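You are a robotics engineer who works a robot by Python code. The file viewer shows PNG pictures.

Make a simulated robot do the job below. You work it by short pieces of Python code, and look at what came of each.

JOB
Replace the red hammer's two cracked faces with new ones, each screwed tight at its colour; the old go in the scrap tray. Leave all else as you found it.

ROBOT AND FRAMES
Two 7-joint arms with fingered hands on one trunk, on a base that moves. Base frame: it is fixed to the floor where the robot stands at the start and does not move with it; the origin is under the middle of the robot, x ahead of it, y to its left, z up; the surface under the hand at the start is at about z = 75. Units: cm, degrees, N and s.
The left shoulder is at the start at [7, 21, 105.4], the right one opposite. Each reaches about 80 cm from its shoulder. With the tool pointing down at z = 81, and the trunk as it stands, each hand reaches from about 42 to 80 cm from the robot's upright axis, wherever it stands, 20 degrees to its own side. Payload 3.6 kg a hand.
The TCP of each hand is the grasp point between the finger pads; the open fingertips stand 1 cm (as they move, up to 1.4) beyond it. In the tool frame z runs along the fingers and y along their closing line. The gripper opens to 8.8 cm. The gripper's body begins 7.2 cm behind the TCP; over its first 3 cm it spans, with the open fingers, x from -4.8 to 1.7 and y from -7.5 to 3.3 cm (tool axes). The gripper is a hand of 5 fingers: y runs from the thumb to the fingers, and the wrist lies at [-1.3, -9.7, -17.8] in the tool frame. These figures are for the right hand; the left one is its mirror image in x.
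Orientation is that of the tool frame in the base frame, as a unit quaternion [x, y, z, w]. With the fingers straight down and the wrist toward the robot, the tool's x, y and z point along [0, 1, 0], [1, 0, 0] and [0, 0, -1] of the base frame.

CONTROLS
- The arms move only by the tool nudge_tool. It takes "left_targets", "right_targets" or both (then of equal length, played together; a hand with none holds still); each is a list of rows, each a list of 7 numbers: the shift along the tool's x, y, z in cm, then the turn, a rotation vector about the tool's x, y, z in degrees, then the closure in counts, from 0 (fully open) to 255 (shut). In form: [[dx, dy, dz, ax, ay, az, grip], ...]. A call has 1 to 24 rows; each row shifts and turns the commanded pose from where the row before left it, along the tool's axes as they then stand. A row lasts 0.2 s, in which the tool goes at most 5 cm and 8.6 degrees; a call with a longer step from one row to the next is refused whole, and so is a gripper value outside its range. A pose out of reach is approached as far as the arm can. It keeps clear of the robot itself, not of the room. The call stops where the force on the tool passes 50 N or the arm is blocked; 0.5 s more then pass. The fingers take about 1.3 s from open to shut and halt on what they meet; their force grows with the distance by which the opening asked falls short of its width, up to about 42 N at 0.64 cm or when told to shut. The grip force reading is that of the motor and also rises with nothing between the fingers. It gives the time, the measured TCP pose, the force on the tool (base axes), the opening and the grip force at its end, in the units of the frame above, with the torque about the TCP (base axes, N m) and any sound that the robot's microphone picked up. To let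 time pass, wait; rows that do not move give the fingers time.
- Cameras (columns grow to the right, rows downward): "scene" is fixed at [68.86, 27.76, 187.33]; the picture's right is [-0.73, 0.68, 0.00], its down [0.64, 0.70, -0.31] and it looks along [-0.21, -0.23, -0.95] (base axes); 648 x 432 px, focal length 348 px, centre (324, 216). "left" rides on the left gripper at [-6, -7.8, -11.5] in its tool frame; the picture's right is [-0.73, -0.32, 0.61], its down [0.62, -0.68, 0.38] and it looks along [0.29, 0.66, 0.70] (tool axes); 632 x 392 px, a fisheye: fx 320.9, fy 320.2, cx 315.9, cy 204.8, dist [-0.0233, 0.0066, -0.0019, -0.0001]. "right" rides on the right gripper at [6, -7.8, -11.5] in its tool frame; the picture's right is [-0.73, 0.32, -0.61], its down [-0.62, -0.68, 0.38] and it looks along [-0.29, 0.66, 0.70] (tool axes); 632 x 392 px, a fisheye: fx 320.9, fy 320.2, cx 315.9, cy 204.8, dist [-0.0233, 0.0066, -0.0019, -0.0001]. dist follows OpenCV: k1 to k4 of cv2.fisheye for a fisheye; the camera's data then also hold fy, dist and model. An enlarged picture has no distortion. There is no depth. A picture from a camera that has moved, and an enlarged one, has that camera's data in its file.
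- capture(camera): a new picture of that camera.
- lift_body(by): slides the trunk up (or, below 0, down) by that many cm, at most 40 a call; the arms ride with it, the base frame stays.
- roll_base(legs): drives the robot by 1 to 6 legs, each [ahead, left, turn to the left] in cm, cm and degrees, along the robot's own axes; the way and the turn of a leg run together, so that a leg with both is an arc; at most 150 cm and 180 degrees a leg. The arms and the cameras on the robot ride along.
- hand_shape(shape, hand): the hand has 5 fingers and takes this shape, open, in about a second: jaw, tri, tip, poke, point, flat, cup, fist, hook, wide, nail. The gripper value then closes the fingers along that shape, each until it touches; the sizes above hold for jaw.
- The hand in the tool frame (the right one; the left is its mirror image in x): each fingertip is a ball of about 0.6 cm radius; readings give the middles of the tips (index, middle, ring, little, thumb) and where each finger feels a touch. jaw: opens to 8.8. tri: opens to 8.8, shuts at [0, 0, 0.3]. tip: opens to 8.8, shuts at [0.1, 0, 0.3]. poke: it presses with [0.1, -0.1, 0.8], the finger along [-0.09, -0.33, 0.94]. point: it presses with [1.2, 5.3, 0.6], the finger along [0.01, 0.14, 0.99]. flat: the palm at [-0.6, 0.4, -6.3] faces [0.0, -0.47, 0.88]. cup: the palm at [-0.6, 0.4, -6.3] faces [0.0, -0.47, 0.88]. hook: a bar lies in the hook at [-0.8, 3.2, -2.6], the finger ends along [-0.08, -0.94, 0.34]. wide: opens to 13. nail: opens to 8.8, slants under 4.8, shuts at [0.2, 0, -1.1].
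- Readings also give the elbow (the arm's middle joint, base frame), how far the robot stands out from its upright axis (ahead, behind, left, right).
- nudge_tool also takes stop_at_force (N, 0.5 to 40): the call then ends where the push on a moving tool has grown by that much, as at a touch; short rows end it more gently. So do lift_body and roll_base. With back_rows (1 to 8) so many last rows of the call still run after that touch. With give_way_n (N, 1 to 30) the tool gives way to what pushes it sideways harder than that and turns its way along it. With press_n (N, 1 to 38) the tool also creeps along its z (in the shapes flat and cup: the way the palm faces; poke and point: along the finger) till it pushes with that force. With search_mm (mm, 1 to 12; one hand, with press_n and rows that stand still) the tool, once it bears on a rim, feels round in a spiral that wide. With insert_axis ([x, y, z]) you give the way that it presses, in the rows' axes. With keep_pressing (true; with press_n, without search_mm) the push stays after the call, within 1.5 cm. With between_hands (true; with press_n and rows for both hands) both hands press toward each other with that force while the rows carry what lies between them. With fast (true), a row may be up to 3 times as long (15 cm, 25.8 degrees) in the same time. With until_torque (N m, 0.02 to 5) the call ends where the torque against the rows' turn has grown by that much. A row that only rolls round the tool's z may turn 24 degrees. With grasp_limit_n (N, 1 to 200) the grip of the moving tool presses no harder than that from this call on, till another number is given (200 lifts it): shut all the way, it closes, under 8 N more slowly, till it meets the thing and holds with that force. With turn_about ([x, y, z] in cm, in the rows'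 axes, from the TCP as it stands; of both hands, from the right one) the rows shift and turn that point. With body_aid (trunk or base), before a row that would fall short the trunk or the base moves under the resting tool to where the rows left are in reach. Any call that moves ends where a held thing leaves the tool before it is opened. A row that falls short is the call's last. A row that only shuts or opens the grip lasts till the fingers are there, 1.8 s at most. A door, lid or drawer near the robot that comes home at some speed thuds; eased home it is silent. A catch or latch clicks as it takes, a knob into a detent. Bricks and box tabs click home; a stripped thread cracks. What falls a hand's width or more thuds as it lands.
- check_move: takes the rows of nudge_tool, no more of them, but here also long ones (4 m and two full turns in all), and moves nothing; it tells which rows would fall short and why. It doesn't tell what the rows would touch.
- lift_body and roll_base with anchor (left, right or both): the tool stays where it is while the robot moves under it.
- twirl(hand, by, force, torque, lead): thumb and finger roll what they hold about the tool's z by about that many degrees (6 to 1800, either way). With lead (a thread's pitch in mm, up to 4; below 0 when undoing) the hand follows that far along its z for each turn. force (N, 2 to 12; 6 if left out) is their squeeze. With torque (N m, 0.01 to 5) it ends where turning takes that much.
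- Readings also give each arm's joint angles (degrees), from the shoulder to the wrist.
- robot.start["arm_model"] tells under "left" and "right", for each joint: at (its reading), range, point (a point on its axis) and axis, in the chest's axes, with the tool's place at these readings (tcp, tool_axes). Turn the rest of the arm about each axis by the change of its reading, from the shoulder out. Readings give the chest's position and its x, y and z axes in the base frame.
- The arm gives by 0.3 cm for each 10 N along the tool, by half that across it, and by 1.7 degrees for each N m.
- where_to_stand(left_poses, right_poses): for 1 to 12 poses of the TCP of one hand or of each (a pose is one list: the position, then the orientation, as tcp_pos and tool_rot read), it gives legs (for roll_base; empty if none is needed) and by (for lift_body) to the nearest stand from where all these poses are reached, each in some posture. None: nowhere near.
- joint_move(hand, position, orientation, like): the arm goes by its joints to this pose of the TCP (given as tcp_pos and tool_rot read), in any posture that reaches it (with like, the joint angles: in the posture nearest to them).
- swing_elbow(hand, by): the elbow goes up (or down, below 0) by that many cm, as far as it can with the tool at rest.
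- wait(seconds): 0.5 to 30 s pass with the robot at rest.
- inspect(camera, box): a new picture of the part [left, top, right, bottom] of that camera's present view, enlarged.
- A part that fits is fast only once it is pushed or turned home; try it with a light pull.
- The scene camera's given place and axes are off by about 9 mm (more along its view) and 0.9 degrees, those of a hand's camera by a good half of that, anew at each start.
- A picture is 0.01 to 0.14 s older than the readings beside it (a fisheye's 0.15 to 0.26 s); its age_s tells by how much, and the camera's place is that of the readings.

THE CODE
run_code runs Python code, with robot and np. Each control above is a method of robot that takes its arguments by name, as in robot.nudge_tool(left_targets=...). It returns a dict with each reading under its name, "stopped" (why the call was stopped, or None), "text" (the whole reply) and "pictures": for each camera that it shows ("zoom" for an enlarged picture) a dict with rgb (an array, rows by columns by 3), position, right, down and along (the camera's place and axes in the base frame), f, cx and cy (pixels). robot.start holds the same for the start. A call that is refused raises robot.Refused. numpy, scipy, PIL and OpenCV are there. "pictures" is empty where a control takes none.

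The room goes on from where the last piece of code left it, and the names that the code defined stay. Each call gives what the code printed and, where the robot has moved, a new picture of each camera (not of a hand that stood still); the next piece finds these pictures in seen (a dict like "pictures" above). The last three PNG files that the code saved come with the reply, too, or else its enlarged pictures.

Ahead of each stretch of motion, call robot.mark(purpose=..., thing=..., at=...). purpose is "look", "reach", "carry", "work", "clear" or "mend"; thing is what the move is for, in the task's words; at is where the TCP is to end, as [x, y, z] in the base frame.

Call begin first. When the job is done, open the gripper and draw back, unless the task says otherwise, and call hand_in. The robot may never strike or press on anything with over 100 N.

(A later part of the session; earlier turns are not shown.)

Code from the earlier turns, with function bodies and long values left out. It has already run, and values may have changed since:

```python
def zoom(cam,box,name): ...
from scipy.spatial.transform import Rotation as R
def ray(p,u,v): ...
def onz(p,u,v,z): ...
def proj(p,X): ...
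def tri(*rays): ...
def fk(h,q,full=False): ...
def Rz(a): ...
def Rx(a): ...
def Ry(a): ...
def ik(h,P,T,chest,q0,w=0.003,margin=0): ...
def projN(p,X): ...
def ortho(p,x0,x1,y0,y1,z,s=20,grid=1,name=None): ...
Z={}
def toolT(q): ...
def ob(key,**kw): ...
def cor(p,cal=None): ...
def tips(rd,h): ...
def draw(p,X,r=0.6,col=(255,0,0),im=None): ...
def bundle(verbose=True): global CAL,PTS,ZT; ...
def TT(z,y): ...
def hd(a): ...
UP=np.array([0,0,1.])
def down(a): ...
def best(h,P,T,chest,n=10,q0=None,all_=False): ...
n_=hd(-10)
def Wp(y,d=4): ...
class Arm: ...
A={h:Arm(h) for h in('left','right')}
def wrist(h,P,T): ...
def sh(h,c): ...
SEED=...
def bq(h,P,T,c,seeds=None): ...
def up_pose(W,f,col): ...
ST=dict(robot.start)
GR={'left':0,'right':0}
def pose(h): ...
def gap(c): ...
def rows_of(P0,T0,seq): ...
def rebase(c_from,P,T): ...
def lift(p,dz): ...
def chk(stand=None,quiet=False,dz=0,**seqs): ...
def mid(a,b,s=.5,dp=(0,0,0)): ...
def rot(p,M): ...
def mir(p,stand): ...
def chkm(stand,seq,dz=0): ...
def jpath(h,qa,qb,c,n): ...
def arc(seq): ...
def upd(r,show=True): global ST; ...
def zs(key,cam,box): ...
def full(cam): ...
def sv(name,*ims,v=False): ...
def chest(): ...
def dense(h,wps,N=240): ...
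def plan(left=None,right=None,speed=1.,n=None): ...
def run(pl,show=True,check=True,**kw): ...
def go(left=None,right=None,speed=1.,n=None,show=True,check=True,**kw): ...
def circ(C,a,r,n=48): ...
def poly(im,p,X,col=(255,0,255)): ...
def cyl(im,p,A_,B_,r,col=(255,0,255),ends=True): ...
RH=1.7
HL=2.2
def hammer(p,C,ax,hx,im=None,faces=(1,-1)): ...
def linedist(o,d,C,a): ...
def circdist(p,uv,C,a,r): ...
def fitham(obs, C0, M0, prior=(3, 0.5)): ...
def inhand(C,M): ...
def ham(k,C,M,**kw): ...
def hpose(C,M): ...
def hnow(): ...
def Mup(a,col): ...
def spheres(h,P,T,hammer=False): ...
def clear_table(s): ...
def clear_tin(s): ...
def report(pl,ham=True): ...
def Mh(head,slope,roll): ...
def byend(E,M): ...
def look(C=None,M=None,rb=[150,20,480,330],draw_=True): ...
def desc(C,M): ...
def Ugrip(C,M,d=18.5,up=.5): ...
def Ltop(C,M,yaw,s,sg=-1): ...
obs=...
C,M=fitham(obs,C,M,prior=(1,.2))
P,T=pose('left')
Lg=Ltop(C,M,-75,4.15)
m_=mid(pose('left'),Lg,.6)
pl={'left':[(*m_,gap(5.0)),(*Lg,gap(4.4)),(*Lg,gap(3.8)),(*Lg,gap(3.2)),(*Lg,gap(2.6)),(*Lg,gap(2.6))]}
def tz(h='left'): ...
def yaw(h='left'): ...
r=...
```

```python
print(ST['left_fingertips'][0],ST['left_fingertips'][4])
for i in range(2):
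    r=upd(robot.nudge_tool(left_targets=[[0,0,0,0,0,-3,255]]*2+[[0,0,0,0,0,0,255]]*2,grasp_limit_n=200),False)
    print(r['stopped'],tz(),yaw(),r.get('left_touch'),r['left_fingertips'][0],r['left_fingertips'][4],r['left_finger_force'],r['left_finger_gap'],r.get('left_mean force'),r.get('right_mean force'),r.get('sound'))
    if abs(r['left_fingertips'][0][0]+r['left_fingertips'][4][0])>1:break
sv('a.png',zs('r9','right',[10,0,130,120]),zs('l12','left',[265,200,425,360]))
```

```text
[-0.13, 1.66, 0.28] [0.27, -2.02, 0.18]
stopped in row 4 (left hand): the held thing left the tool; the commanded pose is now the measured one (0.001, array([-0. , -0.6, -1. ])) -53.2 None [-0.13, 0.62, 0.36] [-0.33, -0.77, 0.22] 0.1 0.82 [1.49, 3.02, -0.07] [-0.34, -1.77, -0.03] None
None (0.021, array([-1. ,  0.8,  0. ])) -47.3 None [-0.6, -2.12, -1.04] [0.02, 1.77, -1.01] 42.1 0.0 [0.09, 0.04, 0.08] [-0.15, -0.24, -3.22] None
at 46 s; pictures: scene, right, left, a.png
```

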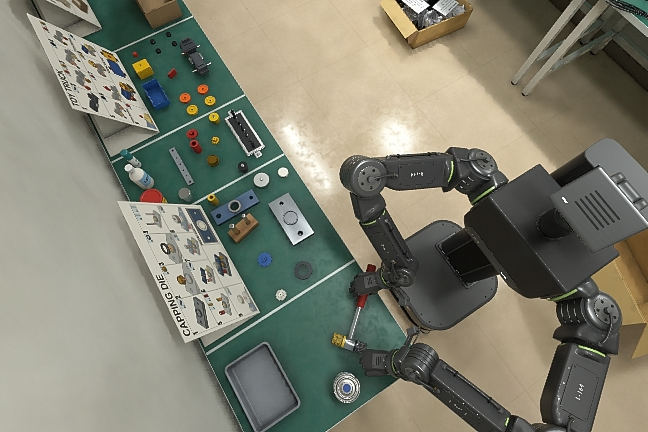

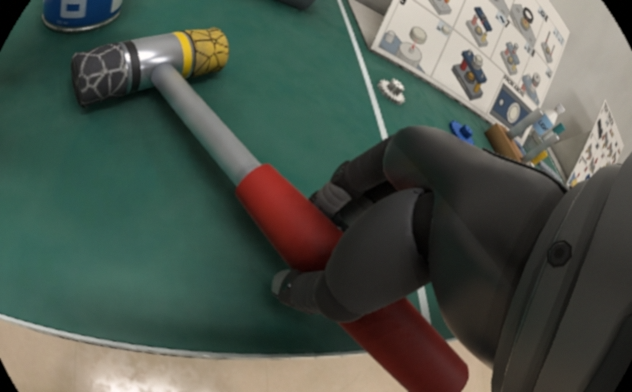

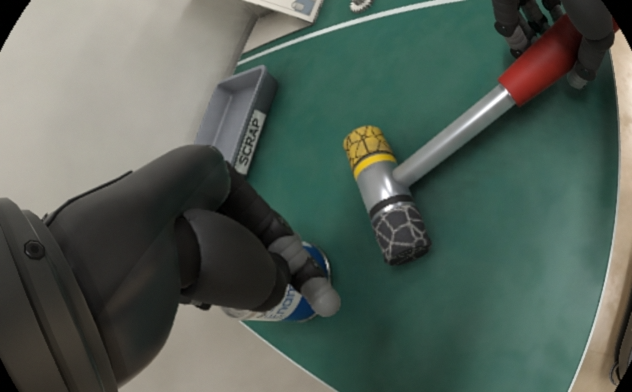

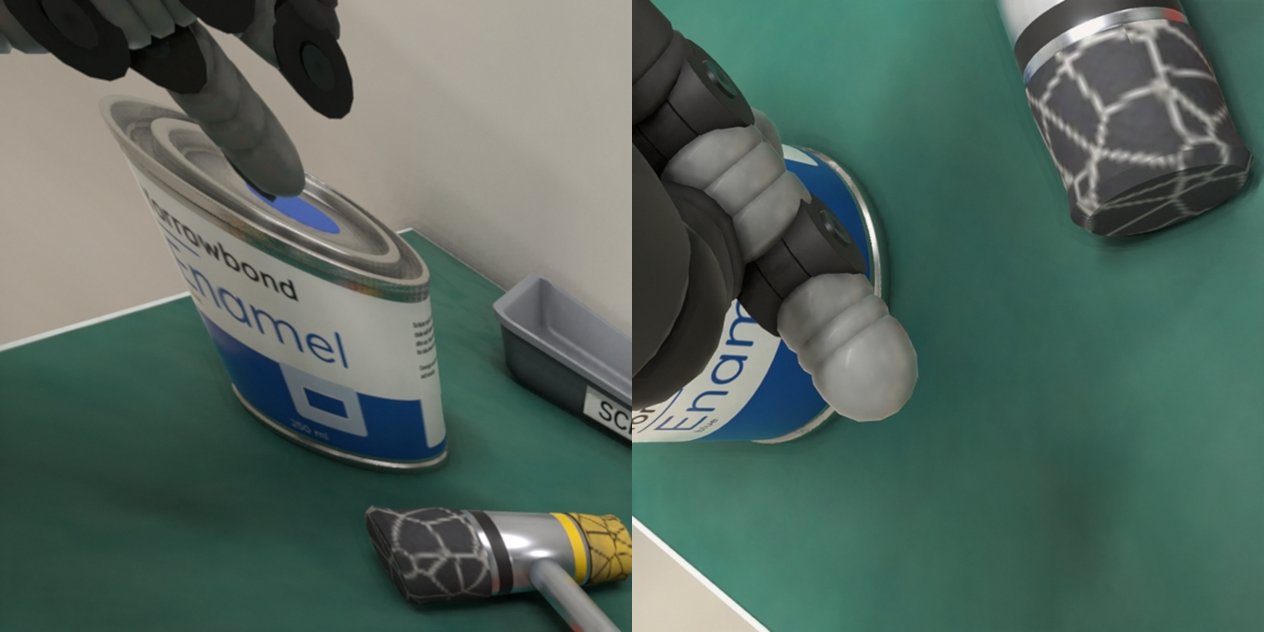

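```python
print(ST['right_fingertips'],r.get('right_touch'),ST['right_finger_gap'],ST['right_finger_force'],ST['right_ft_torque'])
sv('a.png',zs('r9','right',[50,0,290,200]),zs('l12','left',[320,90,520,290]))
sv('b.png',zs('s5','scene',[290,255,450,410]))
sv('c.png',zs('r8','right',[200,120,480,392]),zs('l11','left',[470,0,632,140]))
```

```text
[[0.45, 1.69, 0.39], [-0.84, 1.74, 0.34], [-2.32, 1.54, 0.0], [-3.55, 1.17, -1.01], [0.01, -1.57, 0.38]] [[0.7, 1.63, -0.18], None, None, None, [-0.13, -1.56, -0.93]] 1.99 0.6 [-0.02, 0.03, -0.06]
at 46 s; pictures: a.png, b.png, c.png
```

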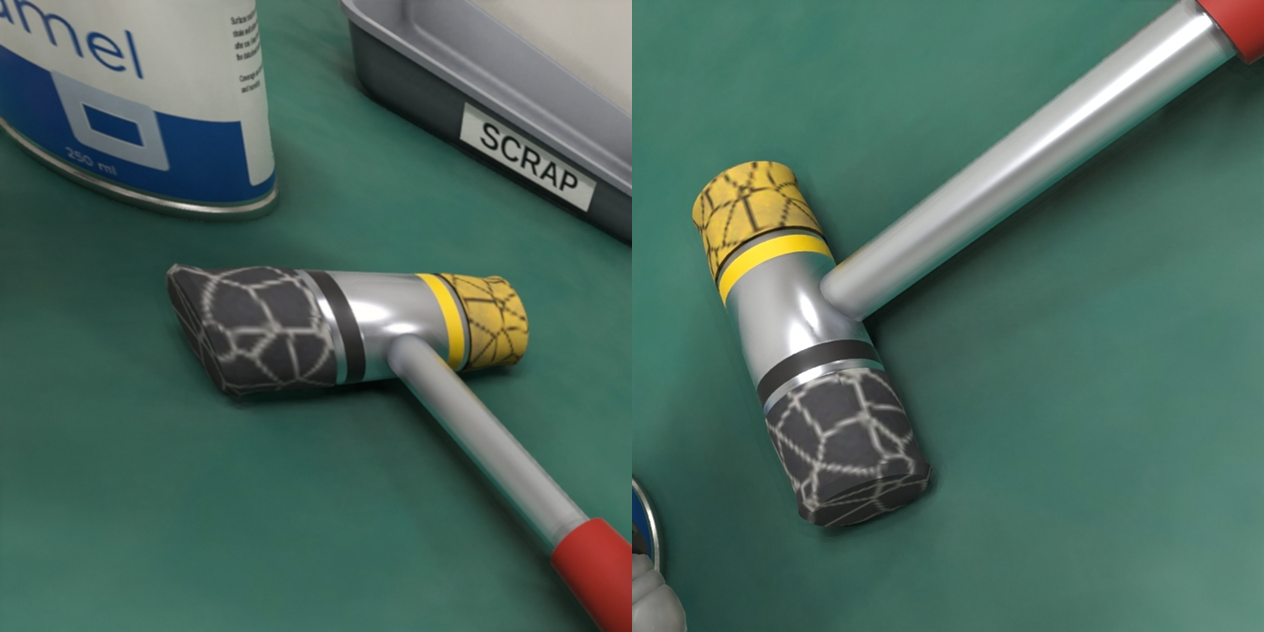

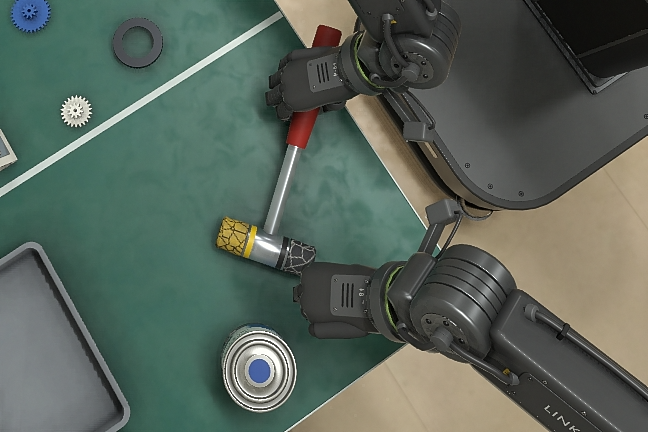

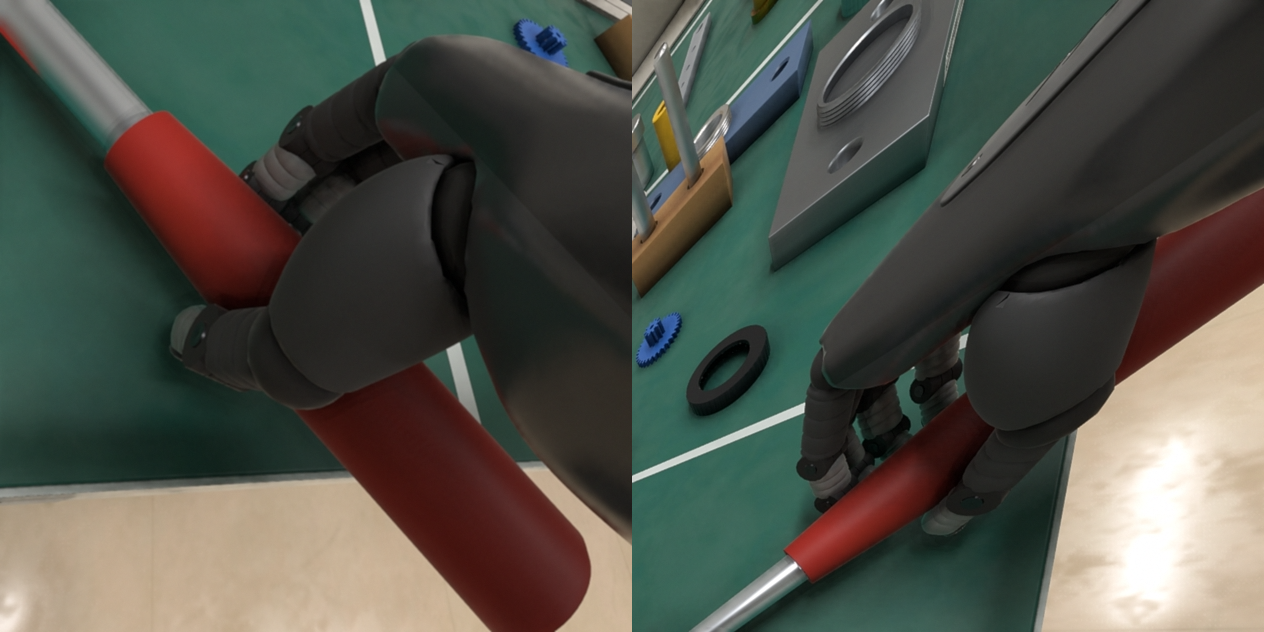

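```python
obs=[('r9','head',[(350,272),(400,273),(380,378),(440,370)]),('r9','shaft',[(400,380),(540,543),(440,357),(580,510)]),('r9',('circ',HL,RH),[(300,275),(328,320),(335,375)]),('r9',('circ',-HL,RH),[(447,280),(468,320),(468,360)]),
('l12','head',[(100,335),(117,372),(208,270),(238,328)]),('l12','shaft',[(215,268),(540,12),(250,305),(590,65)]),('l12',('circ',HL,RH),[(140,405),(185,375),(245,366)]),('l12',('circ',-HL,RH),[(88,275),(130,237),(185,229)]),
('s5',('pt',(-11.4,0,0)),[(296,146)]),('s5',('pt',(-24.9,0,0)),[(330,28)])]
C,M=fitham(obs,np.array([66,37,76.7]),Mh(25,-8,0),prior=(5,.6));desc(C,M)
print('tin',onz(cor(Z['s5']),260,372,82.2),PTS['tin'])
P,T=pose('right');s=(P-C)@M[:,0];print('along',s,'handle centre in tool',T.T@(C+M[:,0]*s-P),T.T@M[:,0])
def Lh(F,a,psi):
    z=hd(a);return F,R.from_rotvec(z*np.radians(psi)).as_matrix()@TT(z,-UP)
qL=np.array(ST['left_joint angles'])
for c in [(10.4,47,105.4,-10),(3,42,105.4,0),(0,42,105.4,10),(3,48,105.4,10),(3,42,95,0),(3,34,105.4,0)]:
  for wy,a in ((42,0),):
    Hc=Wp(wy,1.5)+[0,0,1.7];F=Hc-hd(a)*4.0
    out={}
    for sgn in(1,-1):
        q=A['left'].solve(*Lh(F,a,-60),c,qL,60)[0]
        for psi in range(-60,-60+sgn*200,sgn*20):
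            q,e,an,pts=A['left'].solve(*Lh(F,a,psi),c,q,20);out[psi]=int(A['left'].marg(q)) if e<.2 and an<1 else -1
    print(c,round(42.62-n_@[c[0],c[1],0],1),[(k,out[k]) for k in sorted(out)])
    print('   R hold',bq('right',Hc+hd(a)*3.7+[0,0,.7],down(a+90),c,[[60,40,-80,100,100,-45,30]]),'R grip',bq('right',Hc-hd(a+90)*13,down(a),c,[SEED['right'][1]]))
```

```text
fit rms 0.081 max 0.24
C [66.03 36.65 76.76] heading 29.2 slope -6.9 roll -4.1 end [44.46 24.58 79.75]
tin [74.5  44.64 82.2 ] [74.45 44.61 82.26]
along -15.2768412880399 handle centre in tool [ 0.25  0.06 -0.97] [0.88 0.4  0.26]
(10.4, 47, 105.4, -10) 40.5 [(-240, -1), (-220, 0), (-200, 5), (-180, 13), (-160, 24), (-140, 27), (-120, 21), (-100, 22), (-80, 16), (-60, 12), (-40, 12), (-20, 15), (0, 9), (20, 4), (40, 0), (60, -1), (80, -1), (100, -1), (120, -1)]
   R hold [(32, [82, 26, -98, 93, 107, -49, -43], [40.0, 10.0, 101.0])] R grip [(15, [93, 44, -117, 129, 36, -66, 93], [34.0, 2.0, 105.0])]
(3, 42, 105.4, 0) 47.0 [(-240, 6), (-220, 8), (-200, 13), (-180, 20), (-160, 27), (-140, 24), (-120, 24), (-100, 30), (-80, 24), (-60, 20), (-40, 17), (-20, 10), (0, 8), (20, 6), (40, 4), (60, -1), (80, -1), (100, -1), (120, -1)]
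   R hold [(30, [81, 25, -95, 79, 110, -51, -47], [38.0, 11.0, 101.0])] R grip [(16, [94, 43, -117, 119, 40, -65, 95], [34.0, 2.0, 106.0])]
(0, 42, 105.4, 10) 49.9 [(-240, 3), (-220, 7), (-200, 12), (-180, 19), (-160, 22), (-140, 22), (-120, 23), (-100, 36), (-80, 35), (-60, 32), (-40, 21), (-20, 6), (0, 2), (20, 5), (40, 3), (60, 0), (80, -1), (100, -1), (120, -1)]
   R hold [(30, [80, 38, -93, 82, 110, -51, -47], [38.0, 11.0, 101.0])] R grip [(14, [90, 57, -112, 121, 39, -67, 90], [33.0, 2.0, 104.0])]
(3, 48, 105.4, 10) 48.0 [(-240, -1), (-220, 0), (-200, 6), (-180, 13), (-160, 19), (-140, 18), (-120, 17), (-100, 27), (-80, 36), (-60, 33), (-40, 17), (-20, 10), (0, 6), (20, 0), (40, -1), (60, -1), (80, -1), (100, -1), (120, -1)]
   R hold [(30, [78, 50, -92, 94, 109, -51, -48], [38.0, 11.0, 101.0])] R grip [(15, [74, 72, -96, 129, 35, -66, 81], [30.0, 3.0, 102.0])]
(3, 42, 95, 0) 47.0 [(-240, 8), (-220, 14), (-200, 21), (-180, 23), (-160, 17), (-140, 19), (-120, 18), (-100, 13), (-80, 9), (-60, 7), (-40, -1), (-20, -1), (0, 8), (20, 5), (40, -1), (60, -1), (80, -1), (100, -1), (120, -1)]
   R hold [(25, [95, 27, -97, 83, 119, -56, -43], [38.0, 10.0, 97.0])] R grip [(17, [116, 42, -121, 124, 59, -64, 91], [32.0, 2.0, 104.0])]
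(3, 34, 105.4, 0) 45.6 [(-240, 7), (-220, 11), (-200, 13), (-180, 17), (-160, 23), (-140, 31), (-120, 33), (-100, 26), (-80, 20), (-60, 15), (-40, 13), (-20, 6), (0, 6), (20, 7), (40, 0), (60, -1), (80, -1), (100, -1), (120, -1)]
   R hold [(31, [81, 13, -95, 71, 108, -50, -41], [40.0, 9.0, 100.0])] R grip [(16, [100, 24, -123, 114, 46, -65, 107], [39.0, 3.0, 109.0])]
at 46 s; pictures: none, as the robot has not moved
```

```python
Cf=C.copy();Mf=Mh(29.2,-1,0)
def Ggrip(C,M,d,zc=None):
    a=np.degrees(np.arctan2(M[1,0],M[0,0]));P=C-hd(a)*d;P[2]=zc;return P,down(a-90)
G1=Ggrip(Cf,Mf,15.3,76.75);G2=Ggrip(Cf,Mf,12.9,76.75);print(G1[0],G2[0])
Ls=(np.array([47,57,91.]),TT(hd(-10)-UP,hd(-95)))
PL,TL=pose('left')
pl=plan(left=[(PL+[-3,3,5],TL,gap(4)),(*Ls,gap(6))],right=[(*G1,gap(2.3)),(*G1,gap(3.2)),(*G2,gap(4.0))],n=14)
# spread the right hand's steps by hand: sink and turn, then open slowly, then slide
P0,T0=pose('right');seq=[(*mid((P0,T0),G1,s),gap(2.25)) for s in(.15,.35,.55,.75,.9,1)]+[(*G1,gap(g)) for g in(2.5,2.8,3.1,3.5)]+[(*mid(G1,G2,s),gap(4)) for s in(.2,.5,.8,1)]
pl['right']=seq
report(pl,False)
robot.mark(purpose='mend',thing='red hammer, lay the handle down to grip anew',at=G2[0].tolist())
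r=run(pl);print(r['right_fingertips'])
HI=inhand(Cf,Mf);look(Cf,Mf,rb=[60,0,450,392])
```

```text
[52.67 29.19 76.75] [54.77 30.36 76.75]
rows 14
table [1.5 1.3 1.1 1.  0.8 0.8 0.8 0.8 0.8 0.8 0.8 0.8 0.8 0.8]
tin   [ 5.5  7.8  9.7 11.6 14.2 15.9 16.2 16.2 16.2 16.2 15.7 15.1 14.5 14.1]
hands [ 5.   6.6  6.3  6.2  5.6  5.6  6.2  6.4  7.   7.8  8.3  8.8  9.6 10.1]
left hand would fall short: row 9, 10, 11, 12, 13, 14 (row 9: joint 4 at its end (1 is at the shoulder); short by 1.4 cm and 6.0 degrees; the last pose is in reach with the trunk moved by -20.0 cm; with body_aid the robot looks for a place from which the rows are in reach)
left fingertips at the last pose, as now bent (base frame): [[46.1, 59.2, 91.3], [44.5, 57.1, 94.8], [45.0, 58.0, 96.2], [45.3, 58.1, 97.2], [46.1, 55.3, 92.0]]
right fingertips at the last pose, as now bent (base frame): [[56.0, 29.3, 76.4], [54.8, 28.6, 76.5], [53.5, 28.1, 76.8], [52.3, 27.8, 77.8], [54.0, 31.8, 76.5]]
Traceback (most recent call last):
  File "code50", line 13, in <module>
    r=run(pl);print(r['right_fingertips'])
  File "code22", line 31, in run
    if 'every row is in reach' not in t:print(t);raise RuntimeError('not in reach')
                                                 ^^^^^^^^^^^^^^^^^^^^^^^^^^^^^^^^^^
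RuntimeError: not in reach
at 46 s; pictures: scene
```

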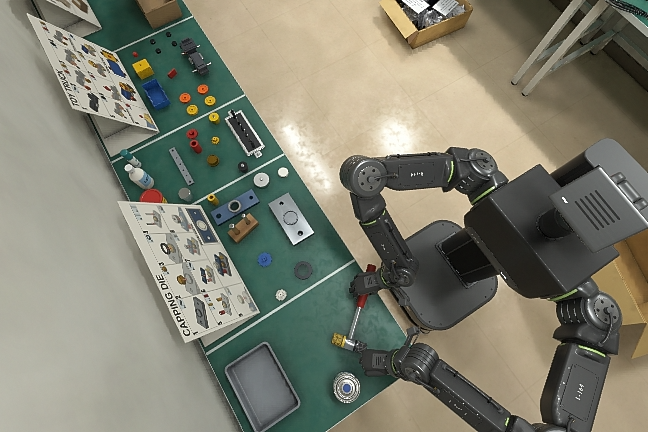

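```python
Ls=(np.array([58,56,92.]),TT(hd(-15)*.7-UP,hd(-85)))
pl=plan(left=[(PL+[-2,3,4],TL,gap(4)),(*Ls,gap(6))],n=14);pl['right']=seq
report(pl,False)
r=run(pl);print(r['right_fingertips'])
HI=inhand(Cf,Mf);look(Cf,Mf,rb=[60,0,450,392])
```

```text
rows 14
table [1.5 1.3 1.1 1.  0.8 0.8 0.8 0.8 0.8 0.8 0.8 0.8 0.8 0.8]
tin   [ 5.2  6.6  7.9  9.1 11.3 12.7 13.7 14.5 15.2 15.8 15.7 15.1 14.5 14.1]
hands [ 4.7  5.6  5.8  5.4  6.8  7.2  7.6  8.   8.5  9.1  9.5  9.8 10.2 10.2]
t 50.3 stopped: None
   left joints allow a turn about the tool's z of [230.0, -30.0]
   right joints allow a turn about the tool's z of [60.0, -100.0]
  left [58.01 55.97 92.05] F [-0.5, 0.9, 0.0] M [-0.01, 0.02, 0.02] gap 5.98 gf 0.2 q [102, 77, -102, 135, 78, -33, -25]
  right [54.73 30.63 76.72] F [0.1, 0.3, -0.5] M [-0.01, -0.01, -0.01] gap 3.9 gf 0.1 q [110, 9, -133, 110, 76, -78, 152]
[[0.46, 2.67, 0.4], [-0.87, 2.61, 0.28], [-2.29, 2.64, -0.04], [-3.47, 2.83, -1.01], [-0.12, -2.69, 0.17]]
at 50 s; pictures: scene, right, left, a.png, b.png
```

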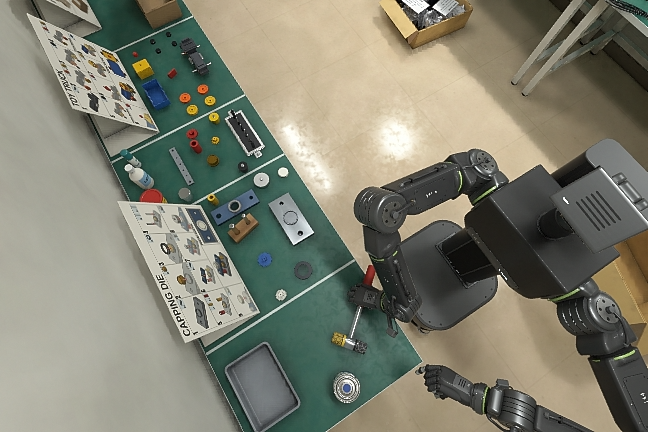

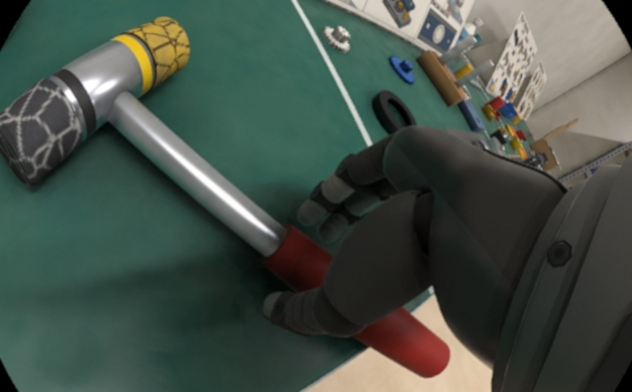

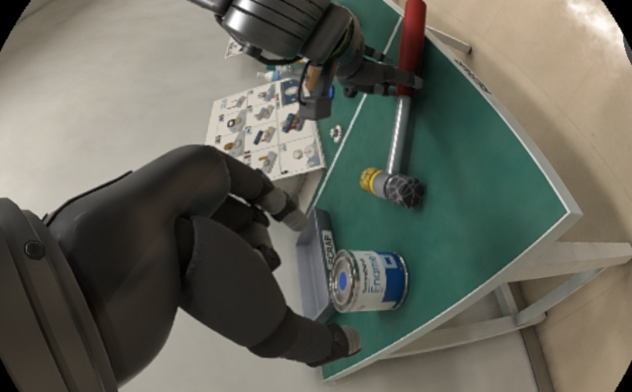

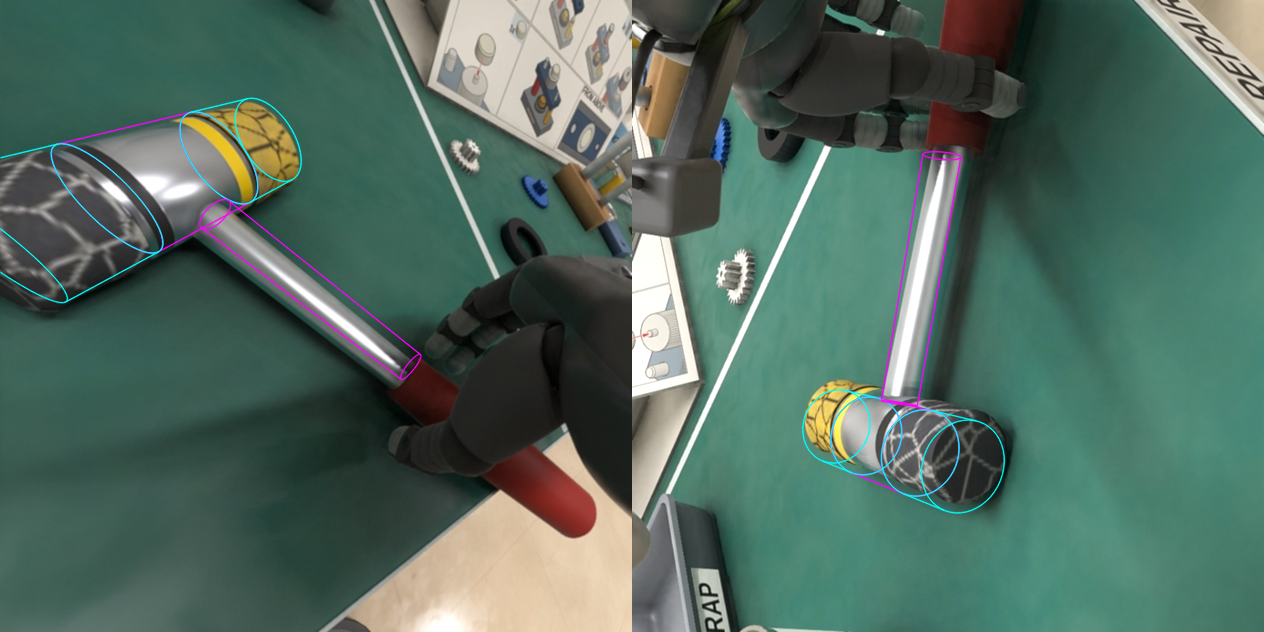

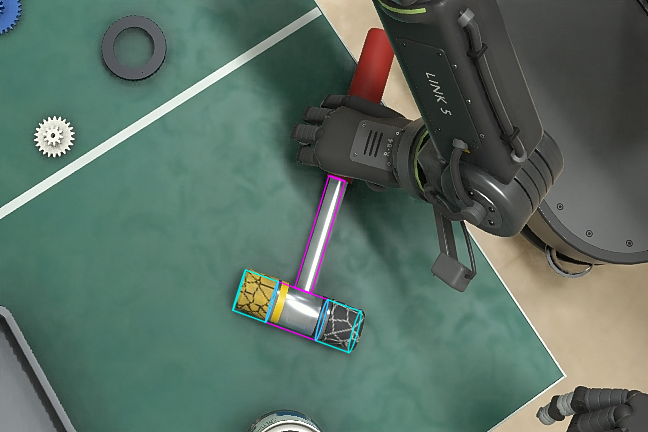

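```python
robot.mark(purpose='reach',thing='red hammer',at=pose('right')[0].tolist())
rows=[[0,0,0,0,0,0,gap(g)] for g in(3.0,2.3,1.8,1.5,1.5)]
r=upd(robot.nudge_tool(right_targets=rows,grasp_limit_n=16));GR['right']=rows[-1][6];print(r['right_fingertips'])
look(Cf,Mf,rb=[60,0,450,392])
```

```text
t 52.0 stopped: None
   left_mean force [-0.12, -0.11, 0.21]
   right_mean force [-0.08, 0.44, 0.0]
   right_touch [[0.48, 1.23, 0.23], [-0.94, 1.32, 0.33], [-2.42, 1.4, 0.1], None, [0.06, -1.11, 0.11]]
   right joints allow a turn about the tool's z of [60.0, -100.0]
  left [57.99 55.96 92.04] F [0.5, 0.0, 1.1] M [-0.04, 0.03, 0.01] gap 5.98 gf 0.0 q [102, 77, -102, 135, 78, -33, -25]
  right [54.73 30.64 76.74] F [0.7, 0.0, 0.4] M [0.02, 0.01, 0.07] gap 2.21 gf 16.2 q [110, 9, -133, 110, 75, -78, 152]
[[0.45, 1.69, 0.34], [-0.85, 1.76, 0.25], [-2.33, 1.83, 0.01], [-3.68, 1.52, -1.11], [-0.03, -1.47, 0.23]]
at 52 s; pictures: scene, right, a.png, b.png
```

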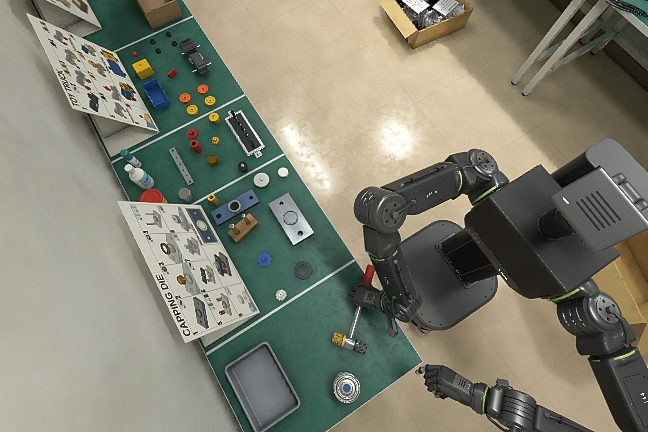

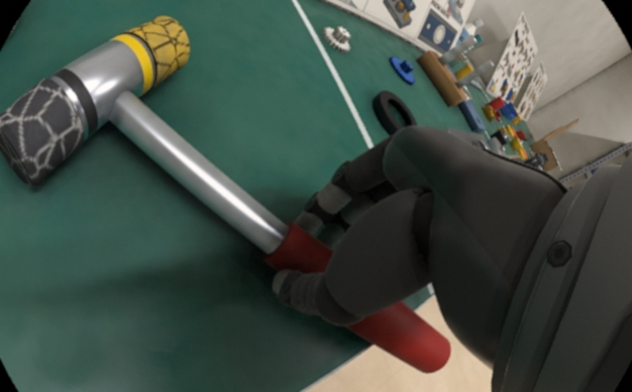

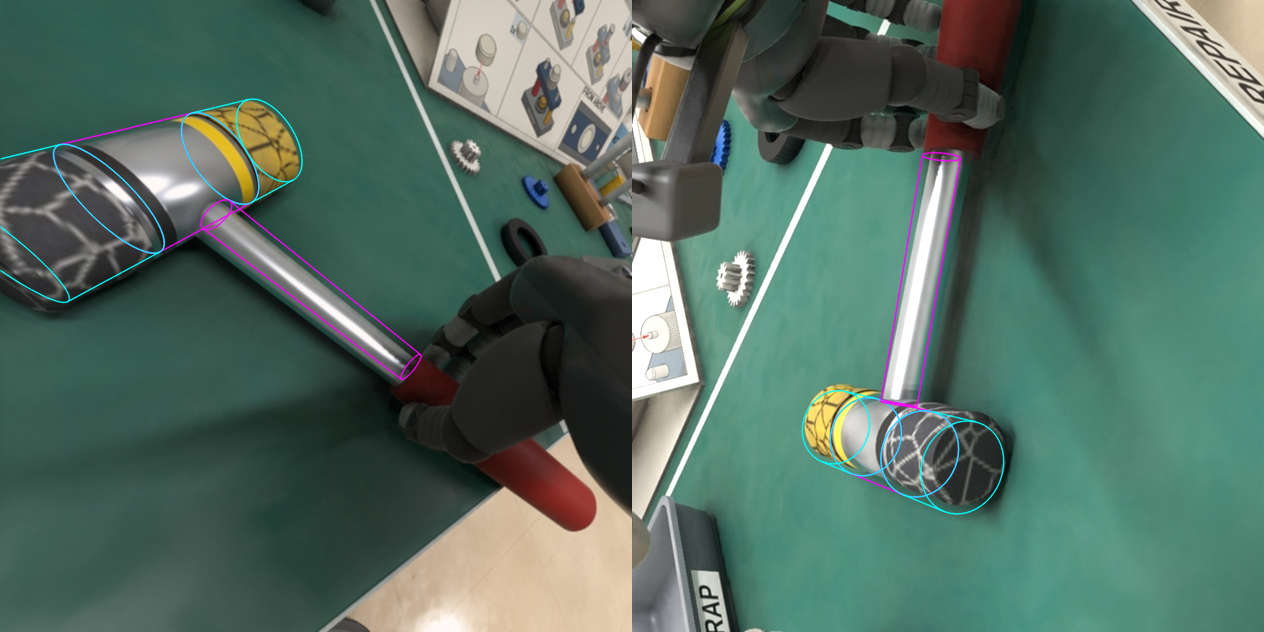

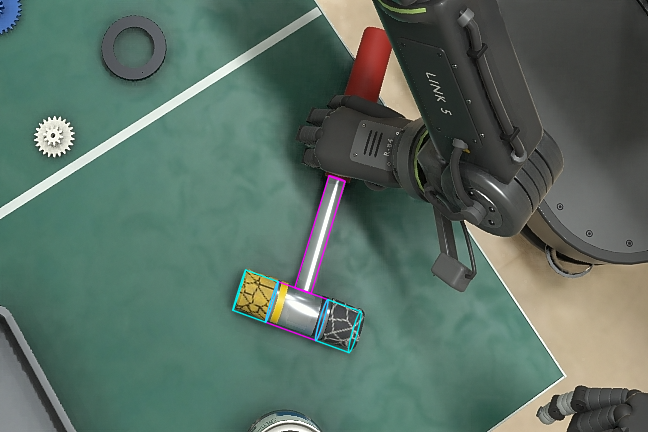

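```python
C,M=Cf+hd(119.2)*.2,Mh(29.8,0.5,0);C[2]=76.7;HI=inhand(C,M);print(HI[0])
Hc=Wp(42,1.9)+[0,0,1.7];Mt=Mh(86,0.5,0);print(Hc)
tgt=hpose(Hc+hd(-4)*.7,Mt);P0,T0=pose('right')
pl=plan(right=[(P0+[0,0,1.2],T0),lift(mid((P0,T0),tgt,.5),1.5),lift(tgt,1.2)],speed=.7);report(pl)
robot.mark(purpose='carry',thing='red hammer, black face over the bench edge',at=tgt[0].tolist())
r=run(pl);print(r['right_fingertips'])
look(rb=[0,0,400,392])
```

```text
[12.79  0.06  0.11]
[52.61 42.   76.7 ]
rows 12
table [1.2 1.3 1.4 1.4 1.4 1.4 1.4 1.4 1.3 1.2 1.2 1.1]
tin   [ 5.6  6.   6.1  6.1  6.1  6.5  7.1  7.9  8.8  9.9 11.1 11.8]
hands [ 9.8  9.8 10.1 10.5 11.1 11.9 12.8 13.8 14.9 16.  17.2 17.4]
t 53.2 stopped: stopped in row 4 (right hand): the held thing left the tool; the commanded pose is now the measured one
   right joints allow a turn about the tool's z of [70.0, -90.0]
   stopped in row 4 (right hand) the held thing left the tool; the commanded pose is now the measured one
  left [58.04 55.99 92.01] F [-0.1, 0.1, -0.6] M [0.03, 0.0, -0.01] gap 5.98 gf 0.0 q [102, 77, -102, 135, 78, -32, -25]
  right [54.6  30.47 78.09] F [-0.4, -0.7, 0.8] M [0.03, 0.0, 0.0] gap 1.41 gf 0.1 q [113, 11, -133, 114, 72, -76, 148]
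STOPPED stopped in row 4 (right hand): the held thing left the tool; the commanded pose is now the measured one
[[0.54, 1.23, 0.25], [-0.94, 1.27, 0.33], [-2.3, 1.43, 0.0], [-3.68, 1.52, -1.11], [-0.02, -1.57, 0.36]]
at 53 s; pictures: scene, right, a.png, b.png
```

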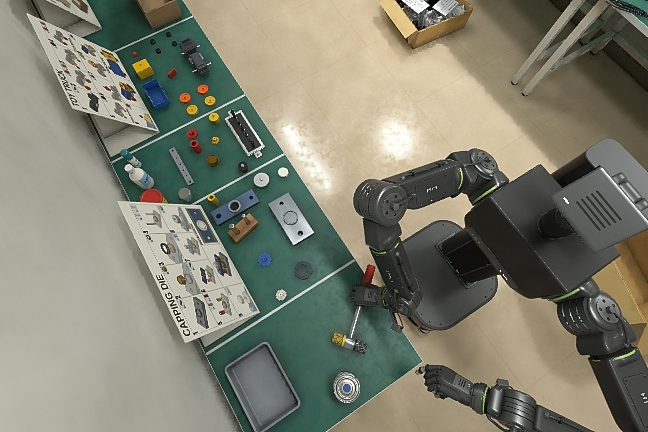

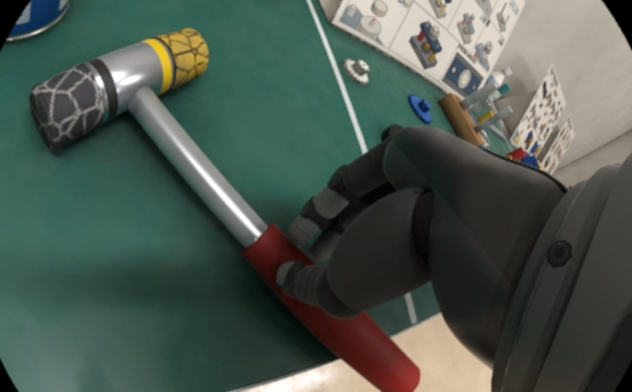

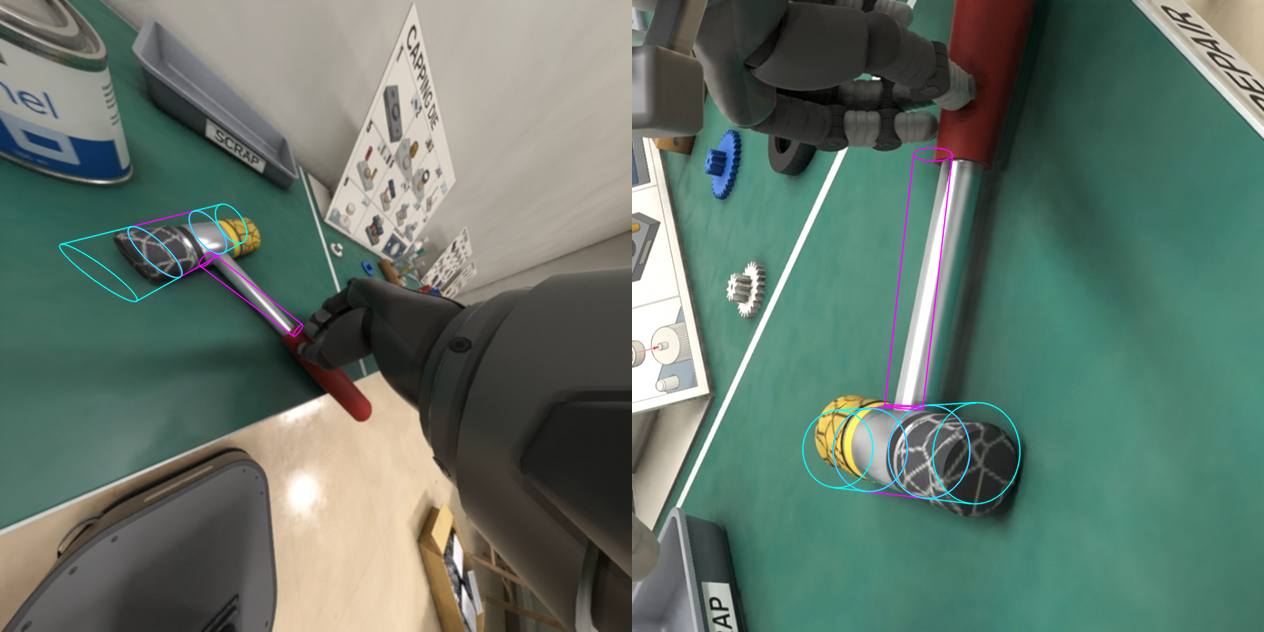

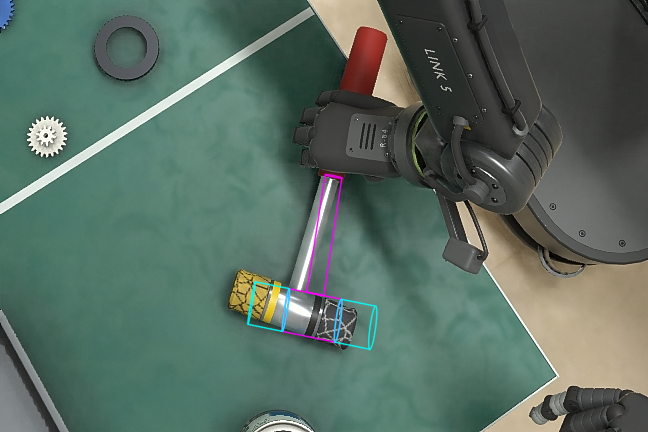

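```python
sv('a.png',zs('r9','right',[20,10,310,290]),zs('l12','left',[330,60,490,220]))
sv('b.png',zs('s5','scene',[310,260,430,365]))
```

```text
at 53 s; pictures: a.png, b.png
```

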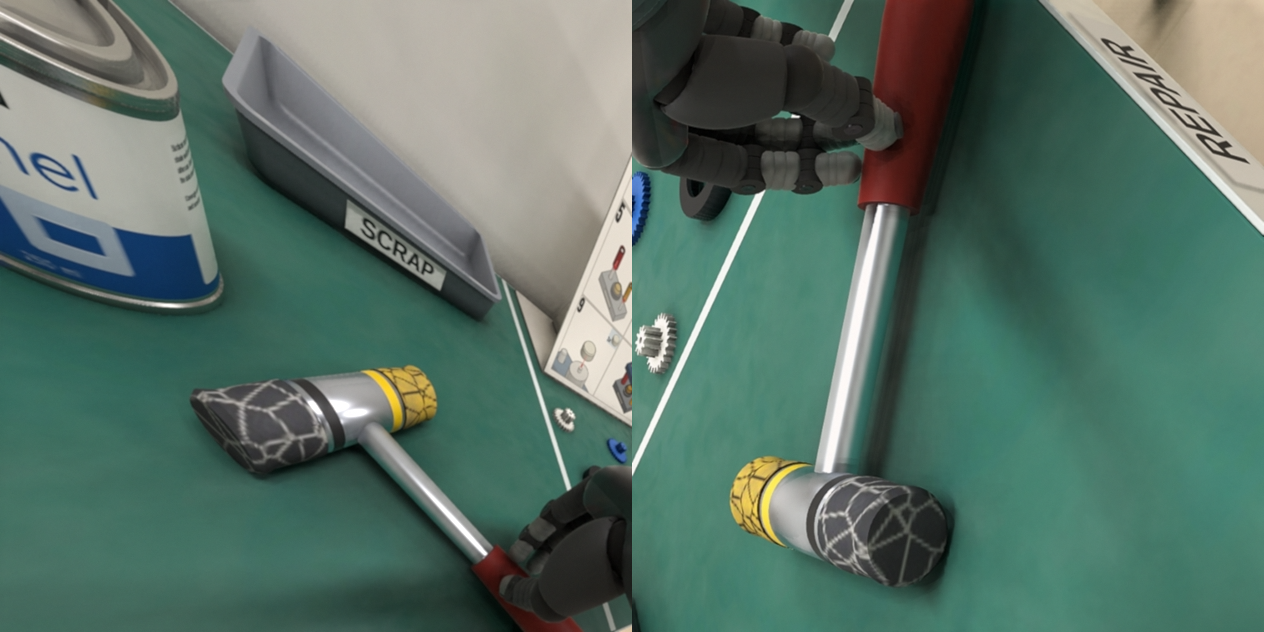

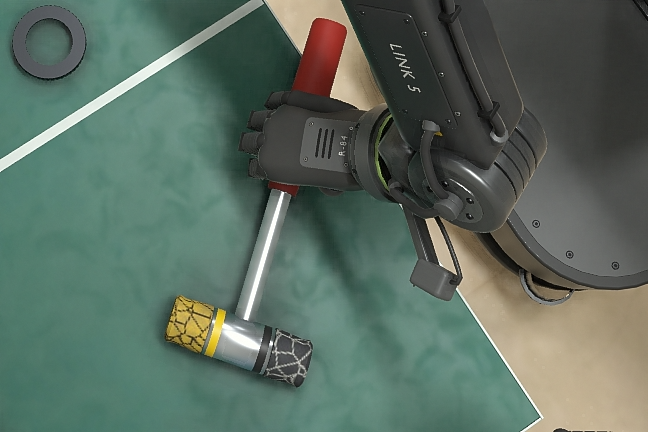

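```python
obs=[('r9','head',[(320,377),(355,373),(345,448),(390,433)]),('r9','shaft',[(365,447),(472,560),(388,432),(492,545)]),('r9',('circ',HL,RH),[(290,381),(322,412),(330,450)]),('r9',('circ',-HL,RH),[(378,371),(400,398),(403,425)]),
('l12','head',[(160,551),(180,558),(175,471)]),('l12','shaft',[(186,460),(233,215),(228,465),(275,215)]),('l12',('pt',(-11.4,0,0)),[(254,203)]),
('s5',('pt',(-11.4,0,0)),[(282,190)]),('s5',('pt',(-24.9,0,0)),[(331,22)]),('s5','head',[(228,312),(262,324),(222,361),(250,371)]),('s5','shaft',[(237,312),(270,195),(256,318),(290,200)])]
C,M=fitham(obs,Cf,Mh(29,1,0),prior=(2,.2));desc(C,M)
G3=Ggrip(C,M,12.6,76.35);print(G3[0],(C-M[:,0]*12.6))
P0,T0=pose('right')
seq=[(P0,T0,gap(2.6)),(*mid((P0,T0),G3,.15),gap(3.6)),(*mid((P0,T0),G3,.55),gap(3.9)),(*G3,gap(3.8)),(*G3,gap(3.2)),(*G3,gap(2.4)),(*G3,gap(1.7)),(*G3,gap(1.2)),(*G3,gap(1.2))]
robot.mark(purpose='mend',thing='red hammer, grip lower',at=G3[0].tolist())
r=run({'right':seq},grasp_limit_n=28);print(r['right_fingertips'])
look(C,M,rb=[20,10,380,370])
```

```text
fit rms 0.114 max 0.46
C [65.96 36.37 76.97] heading 27.8 slope 2.1 roll 2.9 end [43.94 24.77 76.06]
[54.81 30.5  76.35] [54.82 30.5  76.51]
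t 56.4 stopped: None
   left_mean force [0.0, -0.07, 0.09]
   right_mean force [0.04, 0.41, 0.15]
   right_touch [[0.34, 1.35, 0.23], [-0.98, 1.38, 0.21], [-2.32, 1.48, 0.05], [-3.58, 1.1, -0.84], [0.03, -1.0, 0.05]]
   right joints allow a turn about the tool's z of [60.0, -100.0]
  left [58.   55.97 92.04] F [0.0, 0.3, -0.2] M [0.03, 0.03, 0.0] gap 5.98 gf 0.1 q [102, 77, -102, 135, 78, -32, -25]
  right [54.75 30.39 76.44] F [-0.4, 0.5, 0.2] M [-0.05, -0.01, 0.11] gap 1.96 gf 28.1 q [109, 9, -133, 109, 76, -79, 153]
[[0.35, 1.63, 0.28], [-0.95, 1.67, 0.34], [-2.23, 1.83, 0.01], [-3.53, 1.35, -1.15], [0.0, -1.35, 0.04]]
at 56 s; pictures: scene, right, a.png, b.png
```

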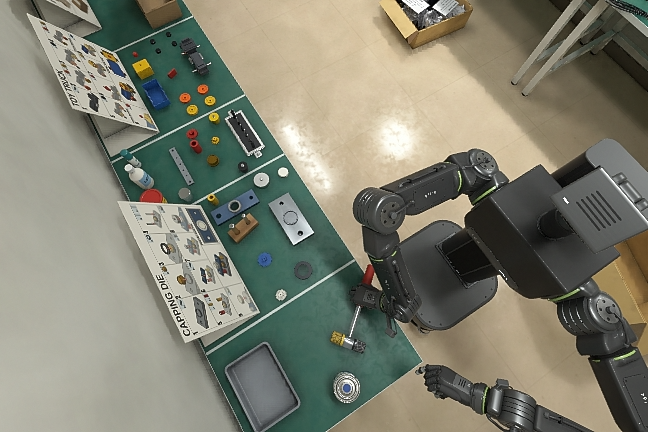

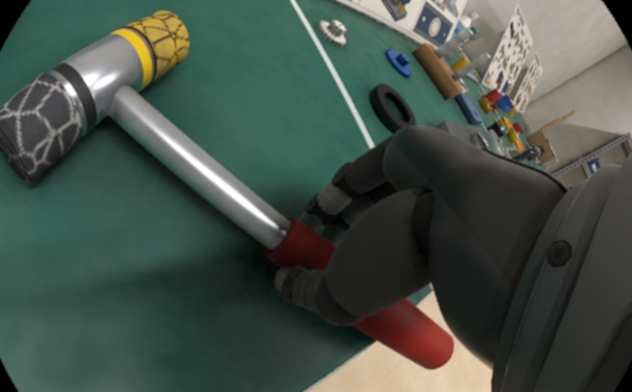

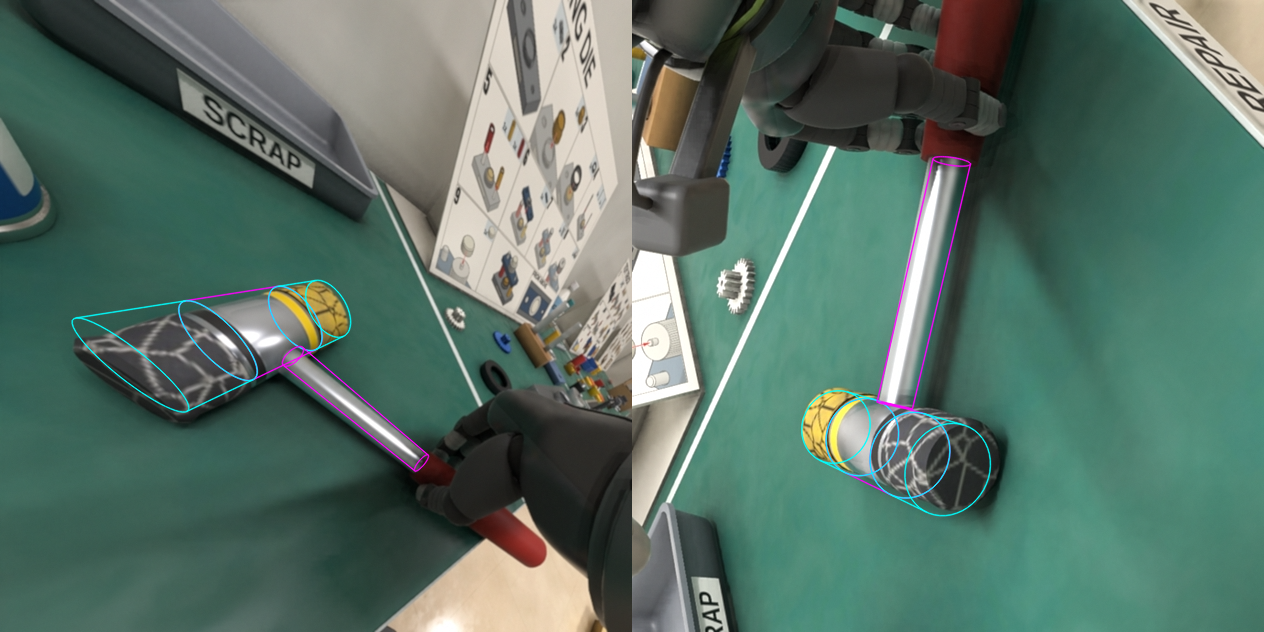

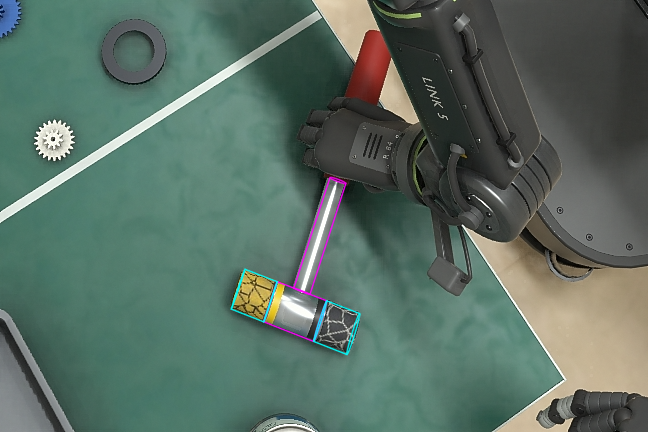

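```python
rows=[[0,0,0,0,0,0,gap(2.7)],[0,0,.33,0,0,0,gap(2.7)],[0,0,0,0,0,0,gap(2.7)],[0,0,0,0,0,0,gap(1.2)],[0,0,0,0,0,0,gap(1.2)]]
r=upd(robot.nudge_tool(right_targets=rows,grasp_limit_n=30));print(r['right_fingertips'])
if not r['stopped']:
    r=upd(robot.nudge_tool(right_targets=[[0,0,-.3,0,0,0,gap(1.2)]]*3+[[0,0,0,0,0,0,gap(1.2)]]*2));print(r['right_fingertips'])
look(C,M,rb=[20,10,380,370])
```

```text
t 59.7 stopped: None
   left_mean force [-0.14, -0.21, 0.01]
   right_mean force [0.11, -0.46, -0.07]
   right_touch [[0.63, 1.44, -1.04], None, None, [-3.46, 0.64, -1.28], [-0.07, -1.09, -1.58]]
   right joints allow a turn about the tool's z of [60.0, -100.0]
  left [58.   55.96 92.05] F [-0.2, -0.6, -0.1] M [0.01, -0.02, -0.01] gap 5.98 gf 0.1 q [102, 77, -102, 135, 78, -33, -25]
  right [54.72 30.4  76.3 ] F [-0.2, 0.9, 0.6] M [0.06, 0.01, 0.0] gap 0.77 gf 2.3 q [110, 8, -133, 109, 76, -78, 153]
[[0.55, 1.08, 0.3], [-0.91, 0.71, 0.3], [-2.41, 1.18, 0.1], [-3.55, 0.99, -0.97], [0.22, -0.85, 0.26]]
t 61.8 stopped: None
   left_mean force [-0.07, 0.0, 0.05]
   right_mean force [0.18, -0.1, -3.74]
   right_touch [[0.61, 1.24, -0.43], [-0.77, 0.69, -0.2], None, None, [0.05, -1.12, -0.57]]
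   right joints allow a turn about the tool's z of [60.0, -100.0]
  left [58.   55.95 92.04] F [-0.5, 0.4, -0.2] M [0.02, -0.01, -0.01] gap 5.98 gf 0.0 q [102, 77, -102, 135, 78, -33, -25]
  right [54.61 30.58 77.03] F [-0.6, -0.4, -3.6] M [0.01, 0.02, -0.04] gap 0.82 gf 1.1 q [110, 9, -133, 110, 77, -79, 152]
[[0.46, 1.19, 0.42], [-0.93, 0.86, 0.33], [-2.41, 1.18, 0.1], [-3.5, 1.06, -1.02], [0.1, -1.38, 0.33]]
at 62 s; pictures: scene, right, a.png, b.png
```

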